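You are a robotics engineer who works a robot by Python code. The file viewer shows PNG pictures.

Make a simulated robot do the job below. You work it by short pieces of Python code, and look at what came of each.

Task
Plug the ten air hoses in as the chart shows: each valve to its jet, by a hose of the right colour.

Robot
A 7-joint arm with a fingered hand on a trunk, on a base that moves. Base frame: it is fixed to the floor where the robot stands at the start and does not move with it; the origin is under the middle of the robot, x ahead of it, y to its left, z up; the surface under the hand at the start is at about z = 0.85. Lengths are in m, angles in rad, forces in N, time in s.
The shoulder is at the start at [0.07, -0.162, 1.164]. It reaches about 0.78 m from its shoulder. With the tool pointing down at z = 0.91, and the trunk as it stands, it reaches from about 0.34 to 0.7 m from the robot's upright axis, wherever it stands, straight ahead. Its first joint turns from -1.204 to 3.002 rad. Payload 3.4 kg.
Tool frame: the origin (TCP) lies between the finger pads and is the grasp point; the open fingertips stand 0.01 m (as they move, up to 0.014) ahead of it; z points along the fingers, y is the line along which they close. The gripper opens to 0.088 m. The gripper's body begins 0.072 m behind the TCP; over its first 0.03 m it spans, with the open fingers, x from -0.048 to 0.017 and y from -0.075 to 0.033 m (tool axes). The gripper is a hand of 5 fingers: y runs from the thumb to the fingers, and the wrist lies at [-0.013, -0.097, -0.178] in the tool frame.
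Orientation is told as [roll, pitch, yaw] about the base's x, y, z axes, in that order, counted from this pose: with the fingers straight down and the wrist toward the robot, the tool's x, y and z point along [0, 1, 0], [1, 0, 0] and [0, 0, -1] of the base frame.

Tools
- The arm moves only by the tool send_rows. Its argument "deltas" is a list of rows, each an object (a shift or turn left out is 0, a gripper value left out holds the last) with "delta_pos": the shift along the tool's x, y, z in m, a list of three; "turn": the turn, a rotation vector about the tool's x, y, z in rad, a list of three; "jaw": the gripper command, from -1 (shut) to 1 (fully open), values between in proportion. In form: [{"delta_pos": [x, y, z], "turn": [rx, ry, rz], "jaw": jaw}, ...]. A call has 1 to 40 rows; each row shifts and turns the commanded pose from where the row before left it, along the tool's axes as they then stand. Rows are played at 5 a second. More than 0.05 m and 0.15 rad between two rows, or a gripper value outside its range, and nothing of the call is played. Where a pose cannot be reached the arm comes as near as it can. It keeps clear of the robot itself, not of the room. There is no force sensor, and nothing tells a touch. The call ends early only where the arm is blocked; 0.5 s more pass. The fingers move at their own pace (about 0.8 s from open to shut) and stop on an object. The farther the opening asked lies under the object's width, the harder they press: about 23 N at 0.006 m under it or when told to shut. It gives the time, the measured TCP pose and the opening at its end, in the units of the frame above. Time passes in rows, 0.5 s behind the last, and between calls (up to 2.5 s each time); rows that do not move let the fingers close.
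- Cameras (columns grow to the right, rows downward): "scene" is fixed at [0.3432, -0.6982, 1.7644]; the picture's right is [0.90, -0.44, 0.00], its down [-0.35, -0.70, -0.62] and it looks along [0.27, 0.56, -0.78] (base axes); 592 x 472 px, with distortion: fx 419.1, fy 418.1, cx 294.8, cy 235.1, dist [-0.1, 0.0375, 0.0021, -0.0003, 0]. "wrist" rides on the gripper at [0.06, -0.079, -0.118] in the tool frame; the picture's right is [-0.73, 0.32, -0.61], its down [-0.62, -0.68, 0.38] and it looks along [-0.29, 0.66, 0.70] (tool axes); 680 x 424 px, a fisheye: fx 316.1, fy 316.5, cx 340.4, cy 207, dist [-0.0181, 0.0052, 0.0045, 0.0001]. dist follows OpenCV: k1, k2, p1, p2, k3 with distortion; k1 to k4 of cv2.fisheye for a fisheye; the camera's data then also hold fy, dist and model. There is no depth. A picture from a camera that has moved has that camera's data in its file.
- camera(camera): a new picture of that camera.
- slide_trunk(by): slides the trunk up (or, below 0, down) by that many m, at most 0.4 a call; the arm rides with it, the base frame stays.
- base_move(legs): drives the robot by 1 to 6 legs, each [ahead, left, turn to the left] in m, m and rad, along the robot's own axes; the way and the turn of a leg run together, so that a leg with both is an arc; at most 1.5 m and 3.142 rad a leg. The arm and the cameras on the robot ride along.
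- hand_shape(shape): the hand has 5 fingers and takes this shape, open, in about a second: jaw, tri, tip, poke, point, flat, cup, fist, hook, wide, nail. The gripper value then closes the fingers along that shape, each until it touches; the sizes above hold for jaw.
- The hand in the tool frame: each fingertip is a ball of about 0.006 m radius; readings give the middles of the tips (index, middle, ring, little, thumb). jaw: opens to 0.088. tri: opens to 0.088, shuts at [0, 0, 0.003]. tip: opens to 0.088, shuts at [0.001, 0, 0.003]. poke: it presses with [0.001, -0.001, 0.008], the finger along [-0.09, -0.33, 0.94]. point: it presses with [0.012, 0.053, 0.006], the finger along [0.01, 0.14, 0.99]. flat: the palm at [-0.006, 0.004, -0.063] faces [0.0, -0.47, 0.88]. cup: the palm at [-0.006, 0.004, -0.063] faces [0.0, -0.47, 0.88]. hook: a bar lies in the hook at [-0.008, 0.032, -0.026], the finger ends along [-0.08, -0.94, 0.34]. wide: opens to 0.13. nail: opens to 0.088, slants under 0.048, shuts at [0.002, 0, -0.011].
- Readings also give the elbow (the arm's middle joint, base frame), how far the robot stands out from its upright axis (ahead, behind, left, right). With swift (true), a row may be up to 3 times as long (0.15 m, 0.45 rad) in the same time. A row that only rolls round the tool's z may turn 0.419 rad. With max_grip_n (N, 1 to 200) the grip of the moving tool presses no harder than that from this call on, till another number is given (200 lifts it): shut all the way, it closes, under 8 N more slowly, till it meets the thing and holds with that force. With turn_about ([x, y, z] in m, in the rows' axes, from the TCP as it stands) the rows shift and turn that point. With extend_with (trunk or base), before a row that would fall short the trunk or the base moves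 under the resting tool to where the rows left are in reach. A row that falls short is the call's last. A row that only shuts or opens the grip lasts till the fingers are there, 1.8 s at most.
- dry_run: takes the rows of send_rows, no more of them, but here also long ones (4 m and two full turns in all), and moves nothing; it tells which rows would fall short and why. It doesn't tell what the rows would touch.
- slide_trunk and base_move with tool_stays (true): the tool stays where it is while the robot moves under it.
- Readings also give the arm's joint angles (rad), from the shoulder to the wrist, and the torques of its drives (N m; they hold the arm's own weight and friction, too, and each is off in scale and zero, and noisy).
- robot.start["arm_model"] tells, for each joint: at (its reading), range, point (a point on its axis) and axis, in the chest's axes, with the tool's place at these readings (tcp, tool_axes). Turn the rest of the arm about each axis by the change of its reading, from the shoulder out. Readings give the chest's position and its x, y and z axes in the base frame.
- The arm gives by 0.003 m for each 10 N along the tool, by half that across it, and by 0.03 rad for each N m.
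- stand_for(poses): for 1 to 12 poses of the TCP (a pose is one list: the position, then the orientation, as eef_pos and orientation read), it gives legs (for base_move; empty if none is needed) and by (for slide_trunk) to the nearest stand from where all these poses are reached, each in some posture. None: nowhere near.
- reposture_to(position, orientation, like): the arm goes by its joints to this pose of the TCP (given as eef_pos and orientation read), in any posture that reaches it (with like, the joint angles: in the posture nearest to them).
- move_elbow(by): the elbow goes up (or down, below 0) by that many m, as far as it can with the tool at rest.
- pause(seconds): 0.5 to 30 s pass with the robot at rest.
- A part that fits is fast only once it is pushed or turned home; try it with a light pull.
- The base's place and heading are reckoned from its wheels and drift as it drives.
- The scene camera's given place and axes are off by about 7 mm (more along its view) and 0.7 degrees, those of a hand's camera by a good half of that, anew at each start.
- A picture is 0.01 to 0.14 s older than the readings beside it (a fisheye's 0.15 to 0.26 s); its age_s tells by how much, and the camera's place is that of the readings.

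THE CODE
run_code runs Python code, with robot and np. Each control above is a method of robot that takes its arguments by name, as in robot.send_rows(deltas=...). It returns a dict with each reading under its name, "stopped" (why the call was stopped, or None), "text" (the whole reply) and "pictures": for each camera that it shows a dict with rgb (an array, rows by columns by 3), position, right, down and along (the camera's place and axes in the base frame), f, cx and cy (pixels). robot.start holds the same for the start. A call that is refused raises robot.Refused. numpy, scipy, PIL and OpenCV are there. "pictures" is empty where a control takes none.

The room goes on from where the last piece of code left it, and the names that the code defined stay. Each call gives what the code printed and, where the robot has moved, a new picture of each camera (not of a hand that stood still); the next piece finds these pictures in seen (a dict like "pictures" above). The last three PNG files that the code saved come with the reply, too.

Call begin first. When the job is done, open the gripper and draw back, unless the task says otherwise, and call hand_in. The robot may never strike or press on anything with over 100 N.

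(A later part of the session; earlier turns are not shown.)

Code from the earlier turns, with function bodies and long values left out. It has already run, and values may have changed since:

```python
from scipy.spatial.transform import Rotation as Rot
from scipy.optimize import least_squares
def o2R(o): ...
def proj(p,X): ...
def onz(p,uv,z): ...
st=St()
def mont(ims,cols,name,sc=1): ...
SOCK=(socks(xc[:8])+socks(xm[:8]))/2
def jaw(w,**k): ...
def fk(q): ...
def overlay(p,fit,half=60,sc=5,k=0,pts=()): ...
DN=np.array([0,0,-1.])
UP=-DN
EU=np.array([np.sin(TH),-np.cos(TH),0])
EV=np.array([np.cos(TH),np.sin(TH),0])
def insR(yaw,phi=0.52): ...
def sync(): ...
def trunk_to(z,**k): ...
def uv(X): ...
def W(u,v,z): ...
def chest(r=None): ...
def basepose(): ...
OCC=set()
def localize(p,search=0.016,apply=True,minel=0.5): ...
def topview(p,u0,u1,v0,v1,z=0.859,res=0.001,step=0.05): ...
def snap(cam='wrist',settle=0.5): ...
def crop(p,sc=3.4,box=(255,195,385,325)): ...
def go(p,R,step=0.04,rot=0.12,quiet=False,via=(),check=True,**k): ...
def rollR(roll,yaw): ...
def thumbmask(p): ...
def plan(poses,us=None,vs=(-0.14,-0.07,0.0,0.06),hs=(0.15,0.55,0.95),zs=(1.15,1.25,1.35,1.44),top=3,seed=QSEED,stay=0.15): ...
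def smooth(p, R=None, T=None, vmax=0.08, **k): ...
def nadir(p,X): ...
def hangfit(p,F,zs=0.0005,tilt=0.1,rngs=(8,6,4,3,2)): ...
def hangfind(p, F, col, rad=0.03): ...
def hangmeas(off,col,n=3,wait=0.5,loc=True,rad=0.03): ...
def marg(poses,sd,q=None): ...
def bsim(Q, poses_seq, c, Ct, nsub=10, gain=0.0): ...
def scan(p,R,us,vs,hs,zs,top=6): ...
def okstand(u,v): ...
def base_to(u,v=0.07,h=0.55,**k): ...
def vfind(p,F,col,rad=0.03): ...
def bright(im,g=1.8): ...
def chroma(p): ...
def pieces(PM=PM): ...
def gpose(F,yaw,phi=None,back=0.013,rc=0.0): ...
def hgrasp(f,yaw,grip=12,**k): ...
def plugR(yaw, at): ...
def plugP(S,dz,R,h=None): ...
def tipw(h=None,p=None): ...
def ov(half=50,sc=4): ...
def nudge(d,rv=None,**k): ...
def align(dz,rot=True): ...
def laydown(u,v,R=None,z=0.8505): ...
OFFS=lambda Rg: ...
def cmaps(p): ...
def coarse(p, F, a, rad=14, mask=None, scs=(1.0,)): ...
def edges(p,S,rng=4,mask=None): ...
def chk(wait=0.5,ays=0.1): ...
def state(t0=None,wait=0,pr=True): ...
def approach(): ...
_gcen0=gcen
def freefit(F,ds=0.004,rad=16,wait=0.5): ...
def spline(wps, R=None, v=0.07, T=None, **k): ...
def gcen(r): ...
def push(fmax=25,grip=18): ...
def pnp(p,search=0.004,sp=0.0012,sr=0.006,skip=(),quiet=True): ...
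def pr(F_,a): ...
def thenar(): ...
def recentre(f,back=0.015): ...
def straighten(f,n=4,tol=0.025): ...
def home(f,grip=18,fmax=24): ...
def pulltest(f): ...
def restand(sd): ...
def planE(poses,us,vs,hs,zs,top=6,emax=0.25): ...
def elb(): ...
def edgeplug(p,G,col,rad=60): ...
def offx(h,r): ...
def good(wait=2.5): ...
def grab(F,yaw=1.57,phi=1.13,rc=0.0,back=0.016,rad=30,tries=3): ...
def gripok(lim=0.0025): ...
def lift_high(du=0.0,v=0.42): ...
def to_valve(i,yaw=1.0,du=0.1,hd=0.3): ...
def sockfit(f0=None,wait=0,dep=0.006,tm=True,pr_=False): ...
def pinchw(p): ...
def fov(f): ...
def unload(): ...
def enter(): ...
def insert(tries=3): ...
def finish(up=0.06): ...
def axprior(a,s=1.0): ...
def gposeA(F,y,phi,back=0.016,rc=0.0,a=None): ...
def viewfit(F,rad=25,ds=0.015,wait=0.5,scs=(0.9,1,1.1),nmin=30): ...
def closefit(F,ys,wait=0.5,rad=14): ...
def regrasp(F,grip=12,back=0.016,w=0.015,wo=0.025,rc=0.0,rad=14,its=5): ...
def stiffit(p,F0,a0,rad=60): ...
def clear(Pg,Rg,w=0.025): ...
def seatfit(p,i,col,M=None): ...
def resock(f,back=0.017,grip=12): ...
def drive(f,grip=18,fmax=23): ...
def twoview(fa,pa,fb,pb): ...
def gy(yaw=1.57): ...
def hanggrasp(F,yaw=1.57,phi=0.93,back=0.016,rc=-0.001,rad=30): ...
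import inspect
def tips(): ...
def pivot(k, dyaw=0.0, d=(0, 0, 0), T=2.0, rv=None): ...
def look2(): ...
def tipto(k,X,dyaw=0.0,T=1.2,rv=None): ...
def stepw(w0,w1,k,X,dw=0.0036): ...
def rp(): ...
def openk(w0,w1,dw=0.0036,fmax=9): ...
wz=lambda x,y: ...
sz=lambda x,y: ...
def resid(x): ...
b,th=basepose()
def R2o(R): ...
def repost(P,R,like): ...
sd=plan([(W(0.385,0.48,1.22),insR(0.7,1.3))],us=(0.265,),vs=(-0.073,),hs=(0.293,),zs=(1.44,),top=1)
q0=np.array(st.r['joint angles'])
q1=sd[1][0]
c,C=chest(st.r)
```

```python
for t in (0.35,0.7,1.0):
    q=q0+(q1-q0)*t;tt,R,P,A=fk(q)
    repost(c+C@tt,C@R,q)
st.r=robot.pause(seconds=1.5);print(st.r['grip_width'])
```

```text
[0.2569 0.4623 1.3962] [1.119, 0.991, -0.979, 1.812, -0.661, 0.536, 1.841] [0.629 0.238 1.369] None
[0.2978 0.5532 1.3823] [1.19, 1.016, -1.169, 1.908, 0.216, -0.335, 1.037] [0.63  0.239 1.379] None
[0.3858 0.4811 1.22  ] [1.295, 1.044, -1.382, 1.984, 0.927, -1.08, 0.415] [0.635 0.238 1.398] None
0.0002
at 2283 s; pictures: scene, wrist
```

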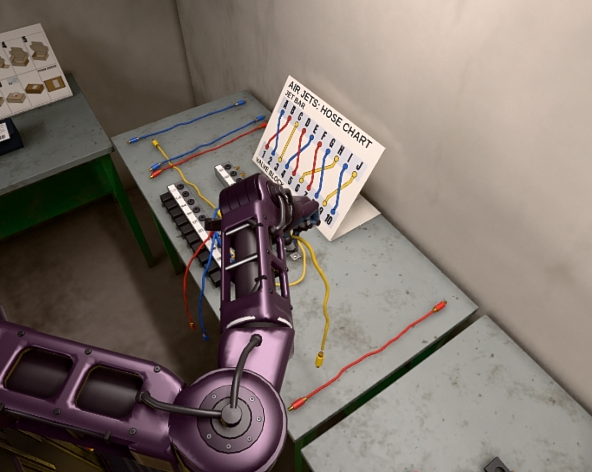

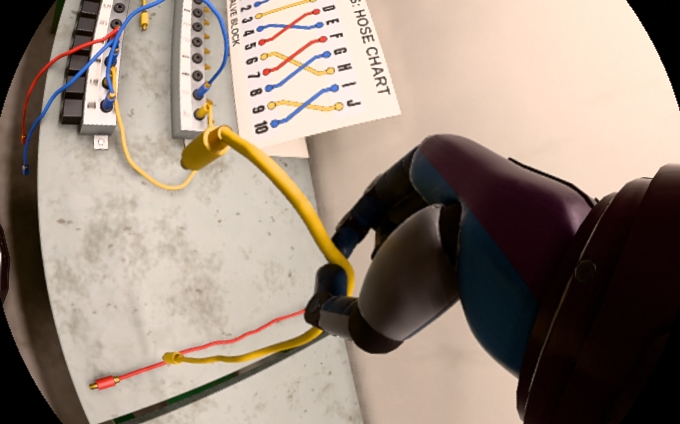

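```python
base_to(0.16,-0.30,0.2);print(uv(st.p))
trunk_to(1.29)
spline([W(0.335,0.27,1.07)],insR(0.5,1.35),v=0.07)
spline([W(0.345,0.36,1.07)],insR(0.4,1.35),v=0.07)
base_to(0.12,-0.22,0.15);print(uv(st.p),st.r['joint angles'],elb())
p=snap()
```

```text
base u,v,h [ 0.158 -0.291  0.201] stop None
[0.3318 0.2446 1.2186]
base u,v,h [ 0.117 -0.221  0.151] stop None
[0.3395 0.4204 1.0689] [1.337, 0.771, -1.333, 1.408, 0.998, -1.047, 0.298] [0.474 0.091 1.241]
at 2300 s; pictures: scene, wrist
```

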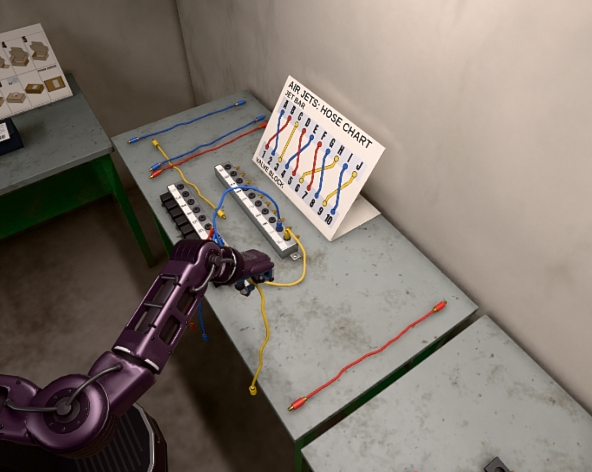

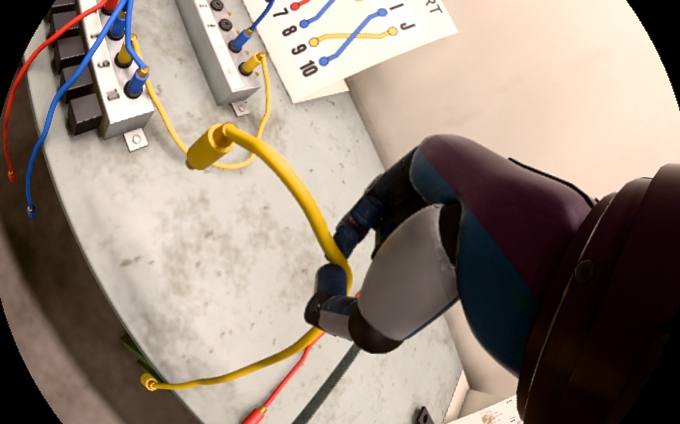

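```python
base_to(0.07,0.0,0.1,tool_stays=True)
spline([W(0.37,0.50,1.03),W(0.385,0.57,0.95),W(0.39,0.595,0.885)],rollR(0,-0.25),v=0.06);print(st.r['joint angles'],elb())
p=snap()
```

```text
base u,v,h [ 0.076 -0.004  0.105] stop None
[0.942, 0.75, -1.272, 1.164, 0.691, -0.782, 0.892] [0.437 0.261 1.149]
at 2311 s; pictures: scene, wrist
```

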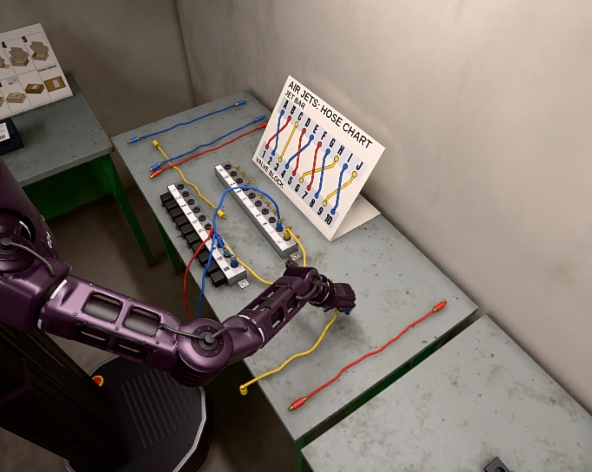

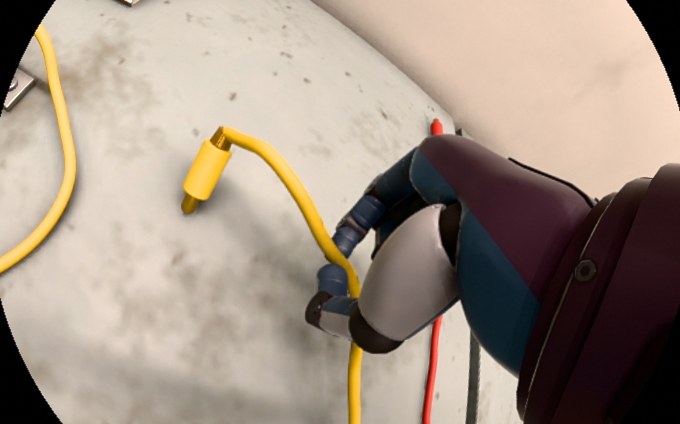

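```python
ps=snap('scene',0)
im=topview(ps,0.25,0.6,0.25,0.7,z=0.855,res=0.0007,step=0.05)
mont([bright(im,1.2),crop(ps,8,(215,350,295,430))],2,'a.png')
```

```text
at 2311 s; pictures: a.png
```

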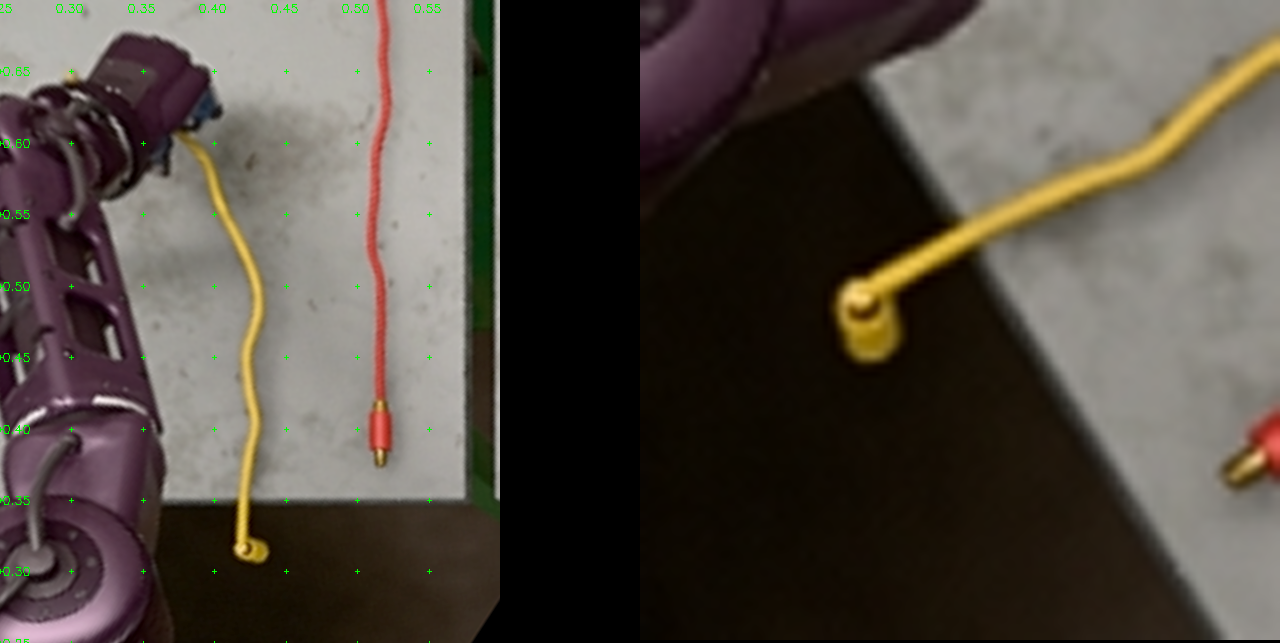

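```python
smooth(W(0.39,0.597,0.852),T=2);ps1=snap('scene',0.5)
jaw(0.022);smooth(st.p+UP*0.06,T=1.8)
ps=snap('scene',0.5)
mont([bright(topview(q,0.25,0.6,0.25,0.75,z=0.855,res=0.0009,step=0.05),1.2) for q in (ps1,ps)],2,'a.png')
```

```text
at 2319 s; pictures: scene, wrist, a.png
```

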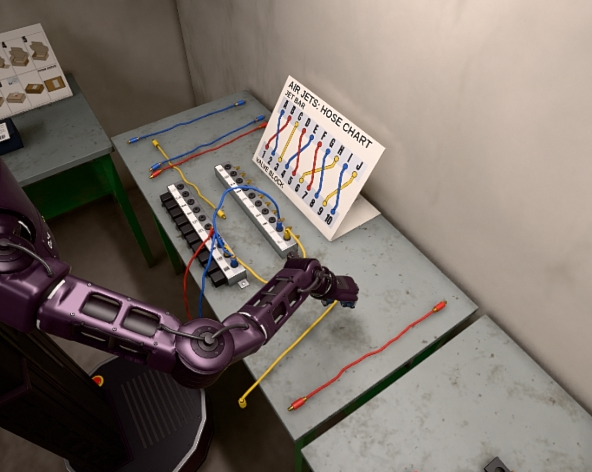

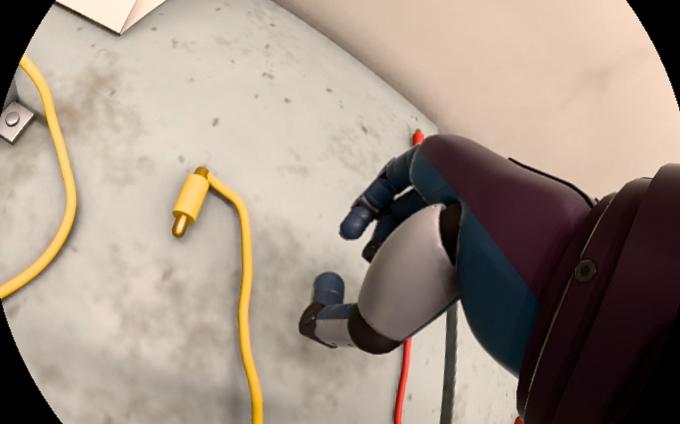

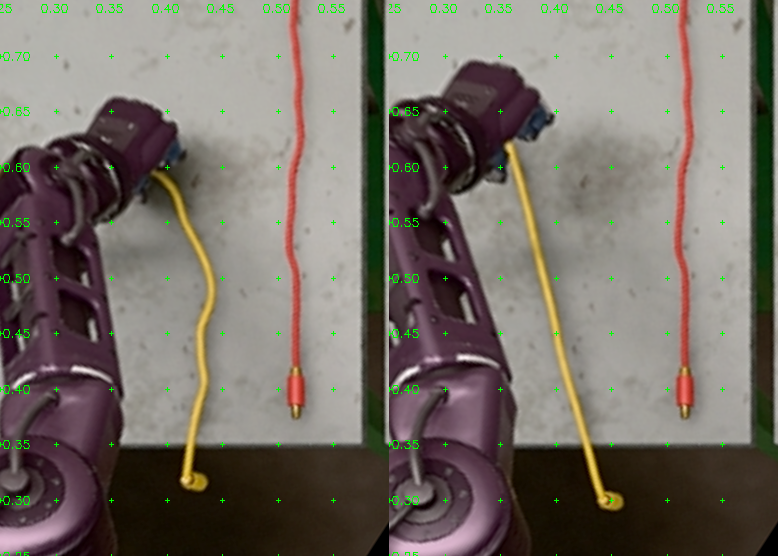

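```python
smooth(st.p+UP*0.08,T=1.8);trunk_to(1.36)
go(W(0.40,0.45,1.05),rollR(0,0.7),step=0.03,rot=0.1,quiet=True)
base_to(0.42,-0.10,0.35,tool_stays=True)
st.r=robot.hand_shape(shape='tri');jaw(0.03)
Fh=W(0.445,0.302,0.80);st.ax=DN;st.axs=0.01
Pg,Rg=gpose(Fh,1.57,1.13);go(Pg+UP*0.13-EV*0.02,Rg,step=0.03,rot=0.1,via=[(W(0.43,0.33,1.03),insR(1.2,1.3))])
base_to(0.52,-0.10,0.35,tool_stays=True);print(st.r['joint angles'])
p=snap(settle=0.8);F1,sc_=coarse(p,Fh,DN,50,thumbmask(p));ps=snap('scene',0)
print(sc_,uv(onz(p,proj(p,F1),0.80)[0]))
mont([overlay(p,{'F':F1,'a':DN},80,4)],1,'a.png')
```

```text
base u,v,h [ 0.421 -0.092  0.345] stop None
t 2338.8 uvz [0.4471 0.2811 0.9432] err [ 0.4 -2.1 -2.6] w 0.0283 q [ 0.74  1.   -1.61  2.12  0.2  -0.59  0.14]
base u,v,h [ 0.519 -0.107  0.348] stop None
[0.77, 0.675, -1.578, 2.007, 0.244, -0.792, 0.155]
0.48805360297866424 [0.429  0.3002 0.8   ]
at 2342 s; pictures: scene, wrist, a.png
```

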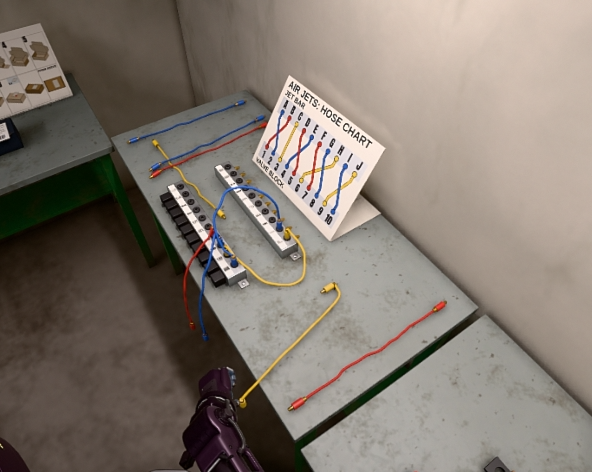

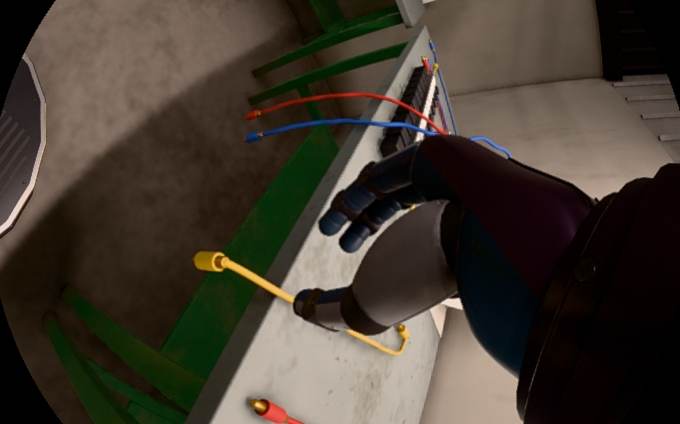

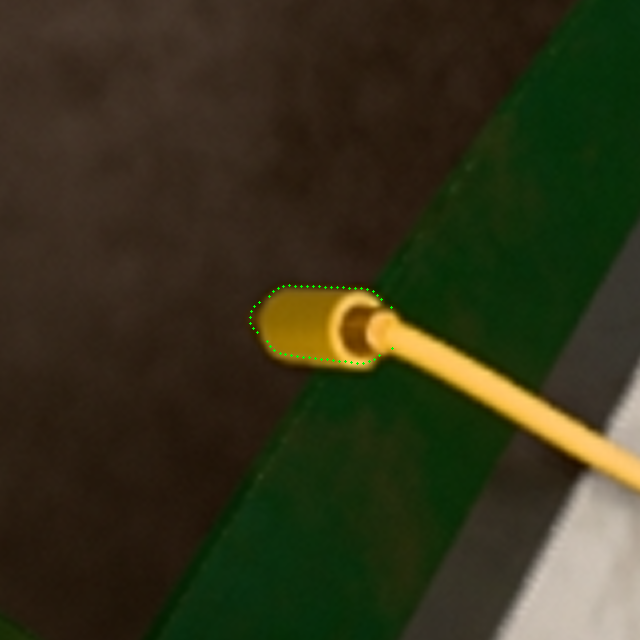

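```python
Fh=onz(p,proj(p,F1),0.803)[0]
print(grab(Fh,1.57,1.13,rc=0.0))
```

```text
view [0.4293 0.2991 0.7997] axis [ 0.  0. -1.] n 88 0.19 bias 0.45 sc 0.81
view [0.4335 0.2974 0.801 ] axis [-0.  0. -1.] n 80 0.32 bias 0.52 sc 0.73
tri [0.4294 0.3018 0.797 ] [ 0.  0. -1.] clear 17
view [0.4289 0.3007 0.7981] axis [-0. -0. -1.] n 54 0.27 bias 0.51 sc 0.53
narrow err across 0.9 along -0.9 phi 65 axis [-0.  0. -1.] 69 0.25 0.62 0.72
inhand tip [ 8.8 -1.  28.4] ay -0.081 phi 71.8 back 15.2 off [ 1.3 -0.2 -0.4] n 71 rms 0.31 w 0.0072
inhand tip [ 8.8 -0.9 28.5] ay -0.079 phi 72.0 back 15.3 off [ 1.3 -0.2 -0.4] n 71 rms 0.29 w 0.0068
GOOD off 1.4 1.4 dy 2.1 w 0.0068
True
at 2359 s; pictures: scene, wrist, b.png, a.png
```

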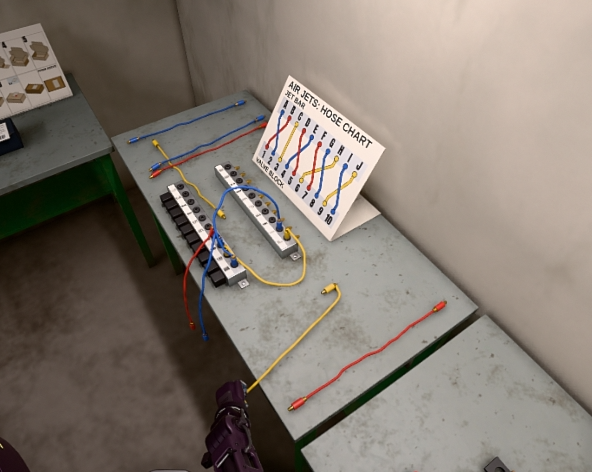

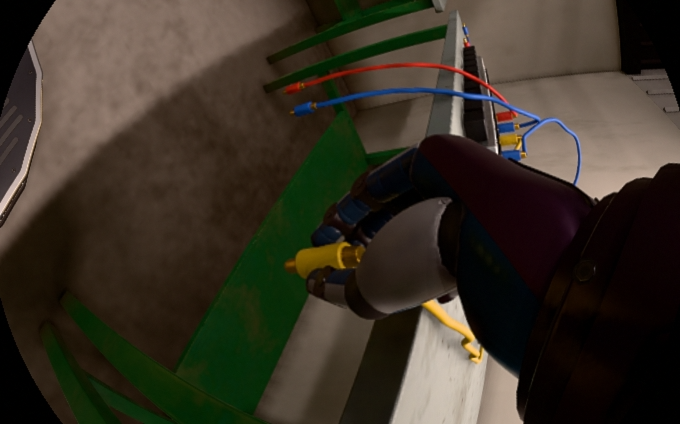

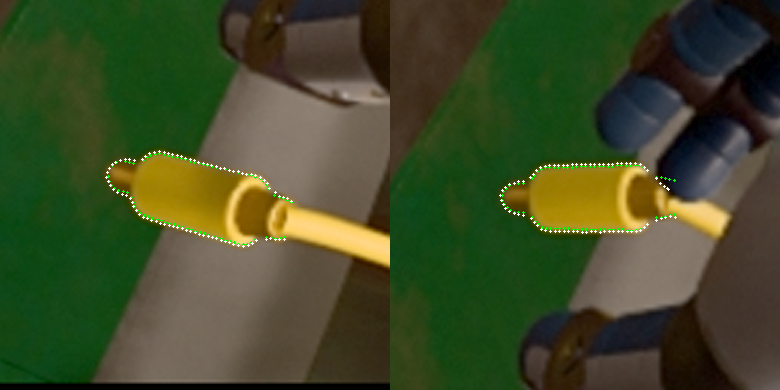

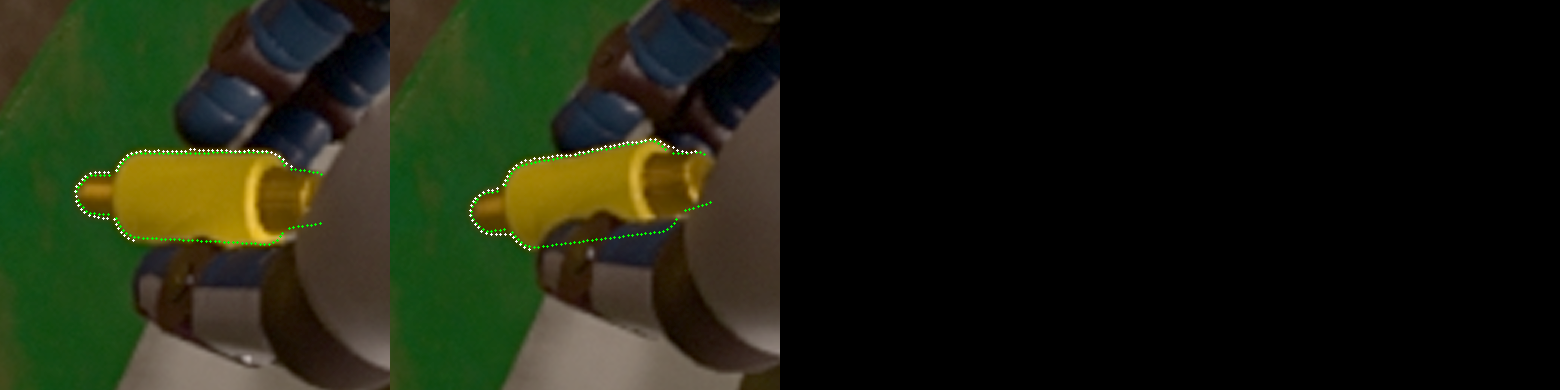

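```python
F=st.h['F'];jaw(0.025);regrasp(F,rc=0.0012,back=0.016);print(good(),st.r['fingertips'])
```

```text
narrow err across 3.7 along 0.5 phi 65 axis [ 0.    0.01 -1.  ] 75 0.33 0.69 0.81
   free y -1.2 84
narrow err across 0.3 along -0.5 phi 65 axis [ 0.    0.01 -1.  ] 64 0.36 0.58 0.66
inhand tip [ 8.4 -0.1 30.9] ay -0.056 phi 68.6 back 17.3 off [-3.2 -0.1  1.2] n 63 rms 0.41 w 0.0098
inhand tip [ 8.5 -0.6 30.3] ay -0.063 phi 68.9 back 16.8 off [-1.9 -0.1  0.7] n 68 rms 0.42 w 0.0097
POOR off -3.4 -2.0 dy -2.5 w 0.0097
(np.False_, np.float64(-0.002048737964917011), np.float64(-0.0024999999999999988)) [[0.008, 0.0088, 0.0029], [-0.0076, 0.0113, 0.0035], [-0.0214, -0.0034, -0.0556], [-0.0306, -0.0052, -0.059], [-0.0002, -0.0093, 0.0016]]
at 2372 s; pictures: scene, wrist, a.png
```

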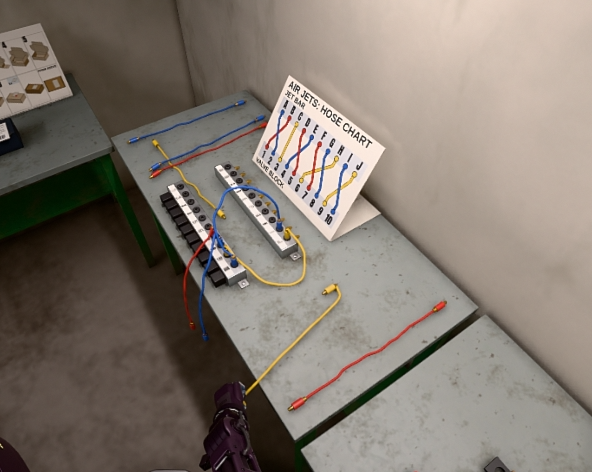

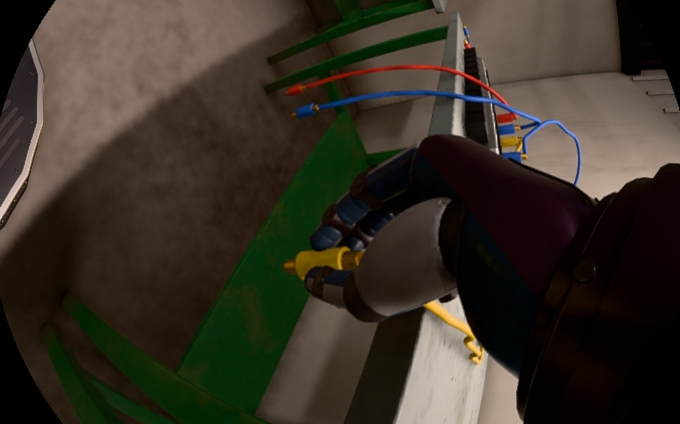

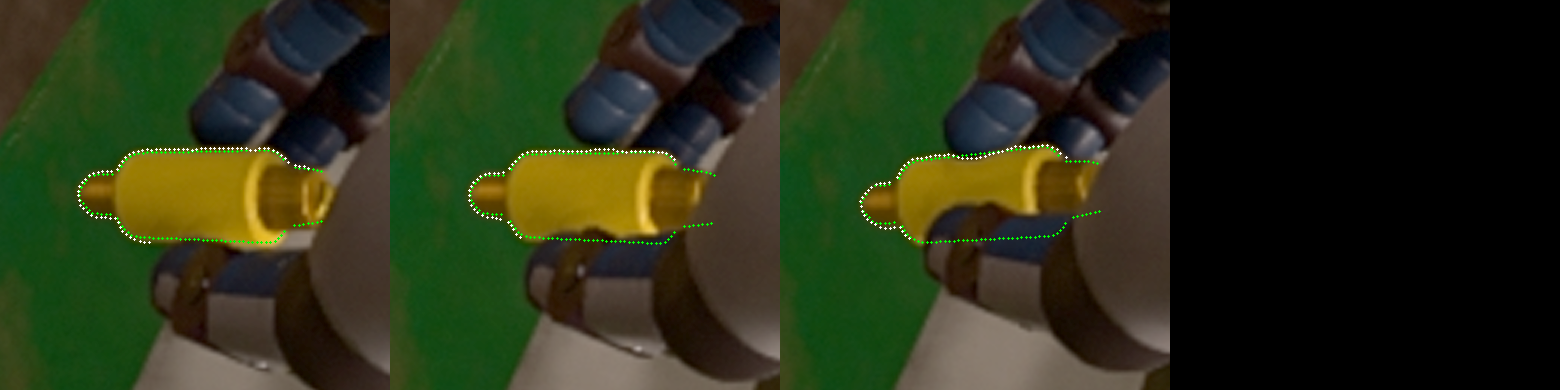

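```python
src_rg=inspect.getsource(regrasp).replace("abs(en)<0.0012","abs(en)<st.tol")
exec(src_rg);st.tol=0.0006
F=st.h['F'];jaw(0.025);regrasp(F,rc=0.0,back=0.016,its=6);print(good(),st.r['fingertips'])
```

```text
narrow err across -1.5 along 1.2 phi 65 axis [ 0.02  0.04 -1.  ] 65 0.29 0.53 0.6
   free y 0.6 81
narrow err across -0.3 along 1.1 phi 65 axis [ 0.01  0.   -1.  ] 65 0.25 0.57 0.63
inhand tip [ 9.9 -1.  30.2] ay -0.07 phi 70.1 back 17.5 off [-0.2 -0.1  0. ] n 71 rms 0.3 w 0.0086
inhand tip [ 9.9 -1.  30.2] ay -0.069 phi 70.1 back 17.4 off [-0.2 -0.2  0.1] n 71 rms 0.34 w 0.0086
GOOD off -0.2 -0.2 dy 0.9 w 0.0086
(True, np.float64(-0.00018509902279495138), np.float64(0.0008999999999999998)) [[0.0066, 0.0109, 0.0019], [-0.0061, 0.01, 0.0031], [-0.0212, -0.0038, -0.0554], [-0.0314, -0.0049, -0.0591], [-0.0003, -0.0101, 0.0019]]
at 2385 s; pictures: scene, wrist, a.png
```

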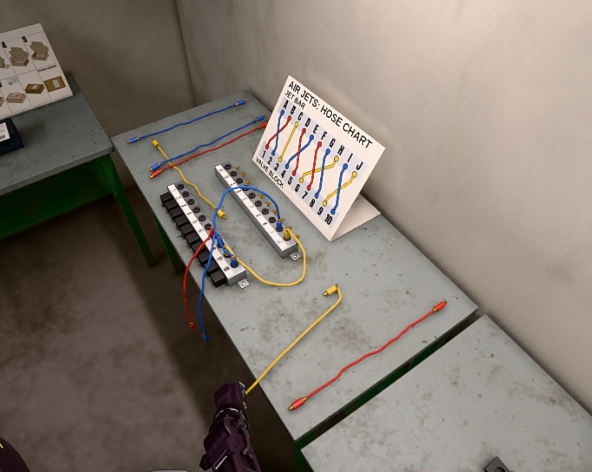

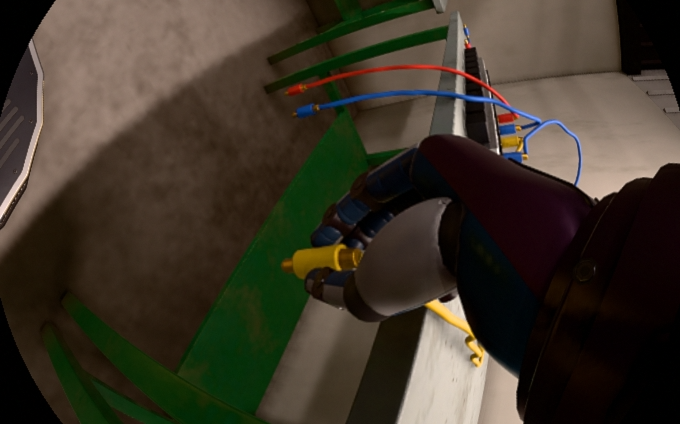

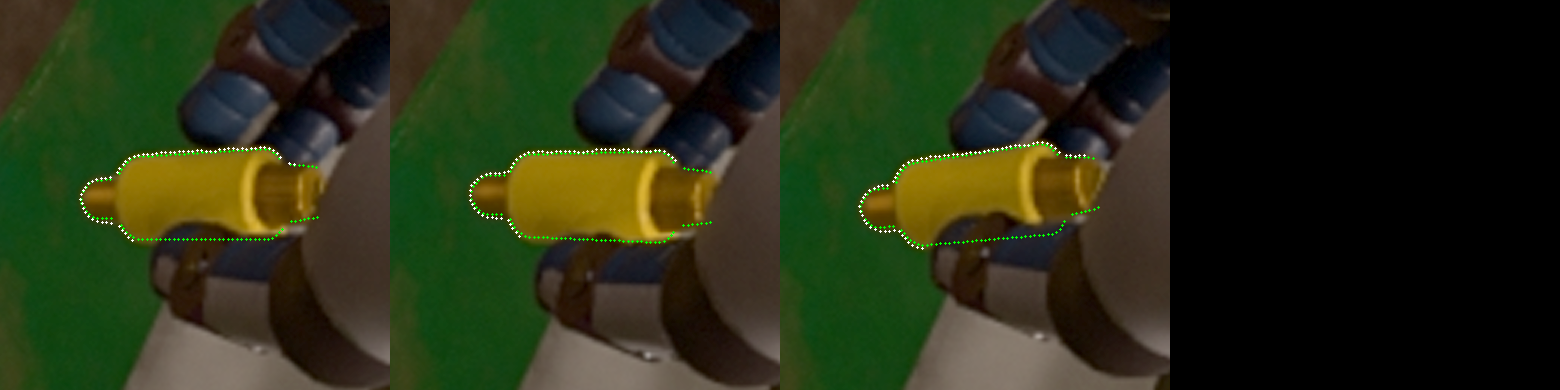

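```python
lift_high();print(st.r['joint angles'],st.r['fingertips'])
```

```text
inhand tip [ 8.8 -0.9 29.8] ay -0.062 phi 71.4 back 16.4 off [-0.4 -0.   0.1] n 69 rms 0.22 w 0.0089
base u,v,h [ 0.502 -0.121  0.249] stop None
inhand tip [ 8.6 -0.6 29.9] ay -0.051 phi 71.9 back 16.5 off [-0.3 -0.   0.1] n 68 rms 0.24 w 0.0089
[1.67, 0.599, -1.62, 1.85, 1.339, -0.836, -0.024] [[0.0068, 0.0097, 0.003], [-0.0061, 0.01, 0.0031], [-0.0212, -0.0038, -0.0554], [-0.0312, -0.004, -0.059], [-0.0003, -0.0101, 0.0019]]
at 2398 s; pictures: scene, wrist
```

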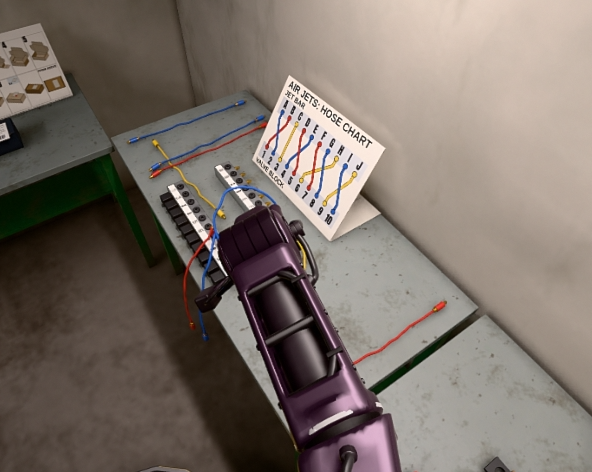

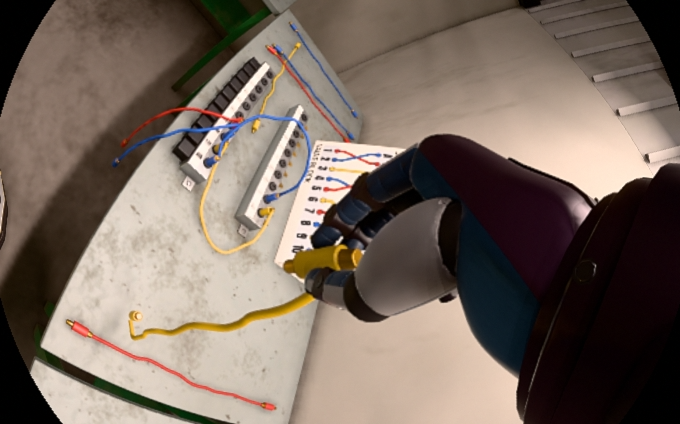

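```python
def to_valve(i,yaw=0.9,du=0.08,hd=0.3,lo=0.05):
    st.si=i;S=SOCK[i];u=S@EU
    base_to(basepose()[0]@EU,-0.22,0.25);gripok()
    smooth(W(st.p@EU,0.25,1.29),T=2.4);gripok()
    base_to(max(-0.32,u+du-lo),-0.22,hd);gripok();trunk_to(1.30)
    smooth(W(u-lo,0.24,1.0),plugR(yaw+0.2,st.h['at']),T=4);h=chk(1.0)
    base_to(max(-0.32,u+du-0.02),-0.14,hd);gripok()
    R=plugR(yaw,st.h['at']);P=plugP(S,0.05,R)
    spline([W(u-lo,0.38,1.0),P-EU*lo*0.5],R,T=4)
    h=chk(0.5);localize(st.hp,search=0.018,minel=0.35);state()
def hover(yaw=0.9):
    S=SOCK[st.si];R=plugR(yaw,st.h['at']);spline([plugP(S,0.04,R),plugP(S,0.018,R)],R,T=2.4);state(wait=0.5)
    mont([ov(70,5)],1,'a.png');print(st.r['joint angles'],round(offx(st.h,st.r)*1000,1),np.array(st.r['fingertips'])[[0,1,4]].tolist())
to_valve(5)
```

```text
Traceback (most recent call last):
  File "code273", line 14, in <module>
    to_valve(5)
    ~~~~~~~~^^^
  File "code273", line 3, in to_valve
    base_to(basepose()[0]@EU,-0.22,0.25);gripok()
    ~~~~~~~^^^^^^^^^^^^^^^^^^^^^^^^^^^^^
  File "code78", line 5, in base_to
    assert okstand(u,v),'stand not allowed'
           ~~~~~~~^^^^^
AssertionError: stand not allowed
at 2398 s; pictures: none, as the robot has not moved
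```

```python
base_to(0.40,-0.20,0.25);gripok()
to_valve(5)
```

```text
base u,v,h [ 0.398 -0.2    0.251] stop None
inhand tip [ 8.3 -0.5 30.1] ay -0.046 phi 72.4 back 16.5 off [-0.4 -0.   0.1] n 62 rms 0.31 w 0.0089
base u,v,h [ 0.394 -0.217  0.246] stop None
inhand tip [ 8.3 -0.8 30.1] ay -0.056 phi 72.5 back 16.5 off [-0.4 -0.   0.1] n 64 rms 0.24 w 0.0089
inhand tip [ 8.5 -0.7 29.9] ay -0.053 phi 71.8 back 16.5 off [-0.4 -0.1  0.1] n 68 rms 0.31 w 0.0089
base u,v,h [ 0.024 -0.222  0.314] stop None
inhand tip [ 8.1 -0.3 30.5] ay -0.038 phi 72.9 back 16.9 off [-0.5 -0.   0.1] n 68 rms 0.27 w 0.0089
inhand tip [ 8.4 -0.9 30.2] ay -0.061 phi 71.8 back 16.7 off [-0.6  0.   0.2] n 68 rms 0.24 w 0.0089
base u,v,h [ 0.052 -0.142  0.307] stop None
inhand tip [ 8.5 -0.6 30.4] ay -0.049 phi 71.8 back 16.9 off [-0.6 -0.1  0.2] n 67 rms 0.34 w 0.0089
inhand tip [ 9.  -0.8 30. ] ay -0.058 phi 70.9 back 16.7 off [-0.5 -0.   0.2] n 69 rms 0.24 w 0.0089
localize n 8 shift mm [-7.9532  3.4272] rot 0.0091 rms mm 0.26
tip [-31.   -7.8  48.7] a [-0.   -0.02] tt [ 9.  -0.8 30. ] phi 71 F [0. 0. 0.] z 80.1 w 0.0089 n 69 0.24
at 2431 s; pictures: scene, wrist
```

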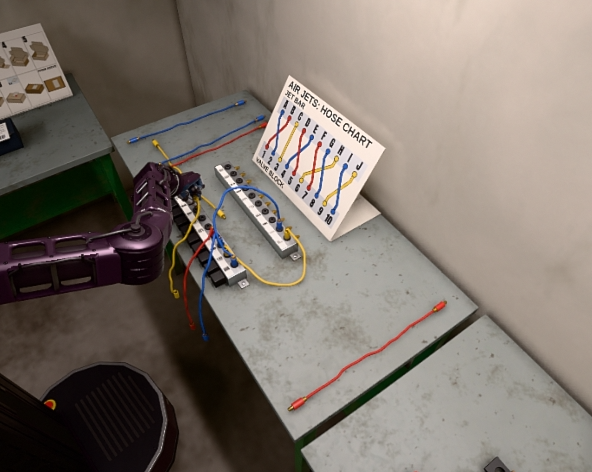

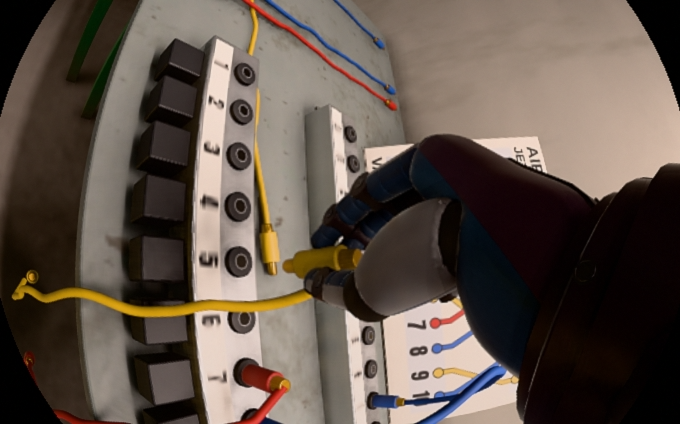

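```python
src_dr=inspect.getsource(drive).replace("        if f['dep']>0.0113 and F[2]>15","        if np.hypot(*f['a'][:2])>0.2: res='tilt';break\n        if f['dep']>0.0113 and F[2]>15")
exec(src_dr)
src_in=inspect.getsource(insert).replace("def insert(tries=3)","def insert(tries=3,auto=False)").replace("if f['dep']<0.0045 or k==2: break","if f['dep']<0.0065 or k==2 or not auto: break")
exec(src_in)
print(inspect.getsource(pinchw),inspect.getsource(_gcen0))
hover(0.9)
```

```text
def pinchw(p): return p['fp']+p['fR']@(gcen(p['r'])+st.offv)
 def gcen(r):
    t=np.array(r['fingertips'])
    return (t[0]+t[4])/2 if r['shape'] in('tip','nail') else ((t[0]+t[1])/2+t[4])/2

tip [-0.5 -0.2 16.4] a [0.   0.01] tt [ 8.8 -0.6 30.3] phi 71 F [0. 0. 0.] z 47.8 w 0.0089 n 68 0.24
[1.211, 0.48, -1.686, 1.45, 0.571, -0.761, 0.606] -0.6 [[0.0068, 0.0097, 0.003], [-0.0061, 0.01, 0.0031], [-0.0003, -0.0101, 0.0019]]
at 2438 s; pictures: scene, wrist, a.png
```

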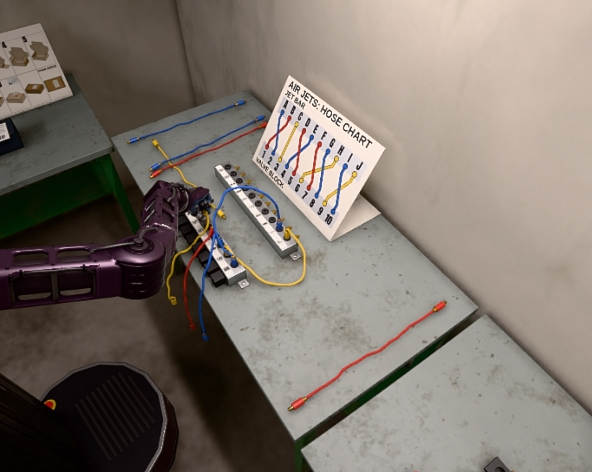

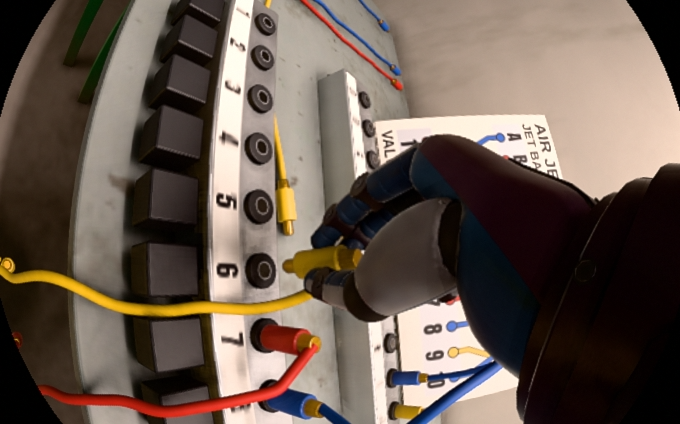

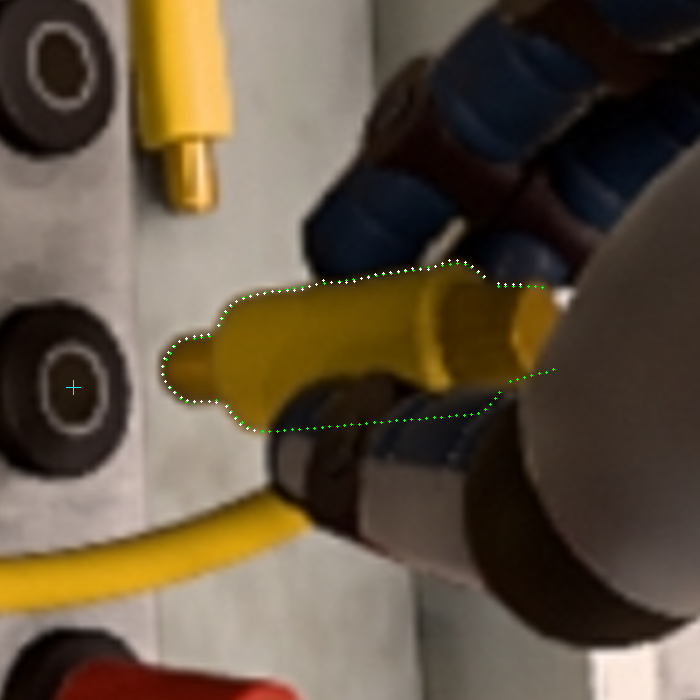

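```python
ok=insert();print(ok,np.array(st.r['fingertips'])[[0,1,4]].tolist())
```

```text
tip [-0.4 -0.5  8.7] a [ 0.   -0.02] tt [ 9.1 -1.1 30. ] phi 71 F [0. 0. 0.] z 40.1 w 0.0089 n 69 0.27
tip [ 0.3 -0.1  2.4] a [ 0. -0.] tt [ 9.  -1.2 30.1] phi 71 F [0. 0. 0.] z 33.7 w 0.0089 n 69 0.28
in dep/dz/F 0.4/0.4/0.9 1.9/2.0/0.6 2.4/2.4/2.4 2.8/3.2/4.3 3.6/4.0/5.4 tip [ 0.6 -0.6 -3.6]
home dep/F/zp/tilt/e 6.7/5/23.3/0.06/2.5 7.2/5/22.9/0.06/0.6 7.1/9/22.6/0.05/0.9 8.1/9/21.6/0.05/1.0 8.9/13/20.4/0.06/0.6 9.1/15/20.7/0.06/0.9 13.2/11/16.3/0.04/0.5 13.3/14/16.1/0.03/0.2 13.2/17/15.9/0.04/0.1
True [[0.0069, 0.0099, 0.003], [-0.0068, 0.011, 0.0023], [-0.001, -0.0077, 0.0009]]
at 2457 s; pictures: scene, wrist, a.png
```

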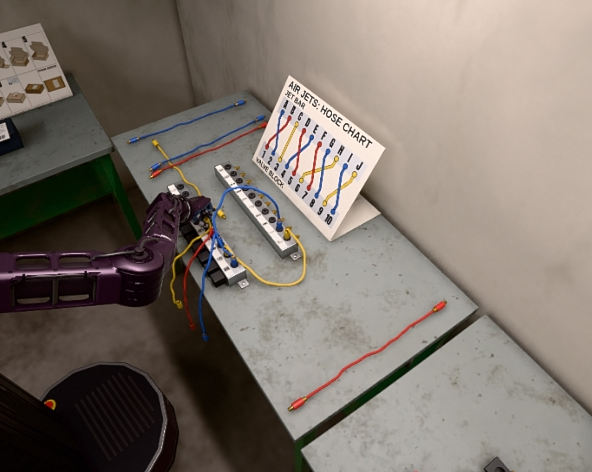

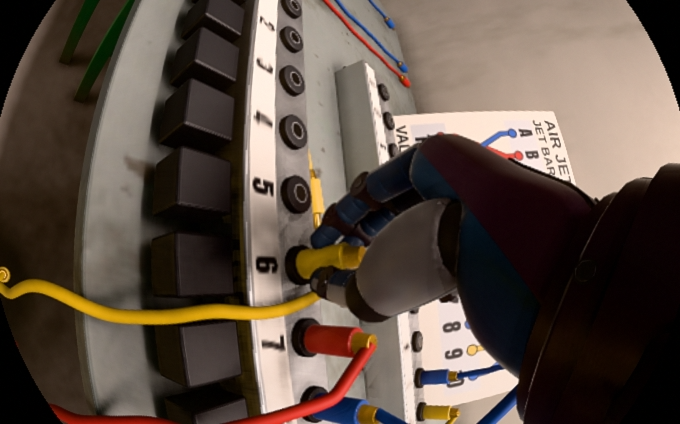

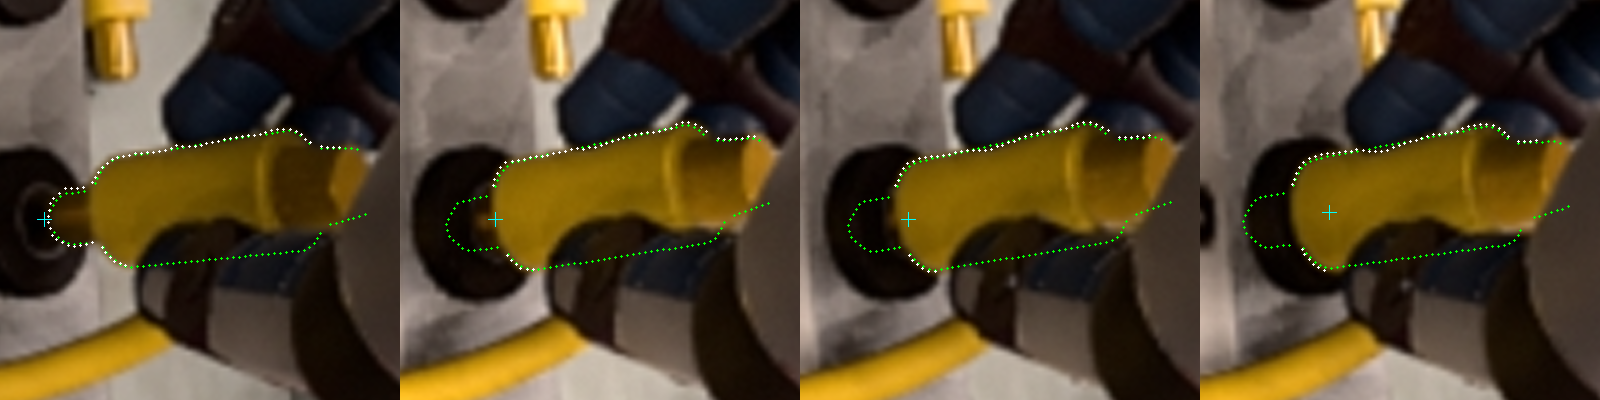

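```python
finish();print(OCC)
smooth(st.p-EU*0.03-EV*0.12+UP*0.02,T=2.4)
ps=snap('scene',0.5);p=snap(settle=0)
```

```text
pull -5.2 N, depth 13.2 -> 13.3
dep 13.5 axis [-0.023 -0.035] n 69 0.41 tcp [ 2.  -2.8 37.9]
{5, 6, 7, 8, 9, 18, 19}
at 2470 s; pictures: scene, wrist, b.png
```

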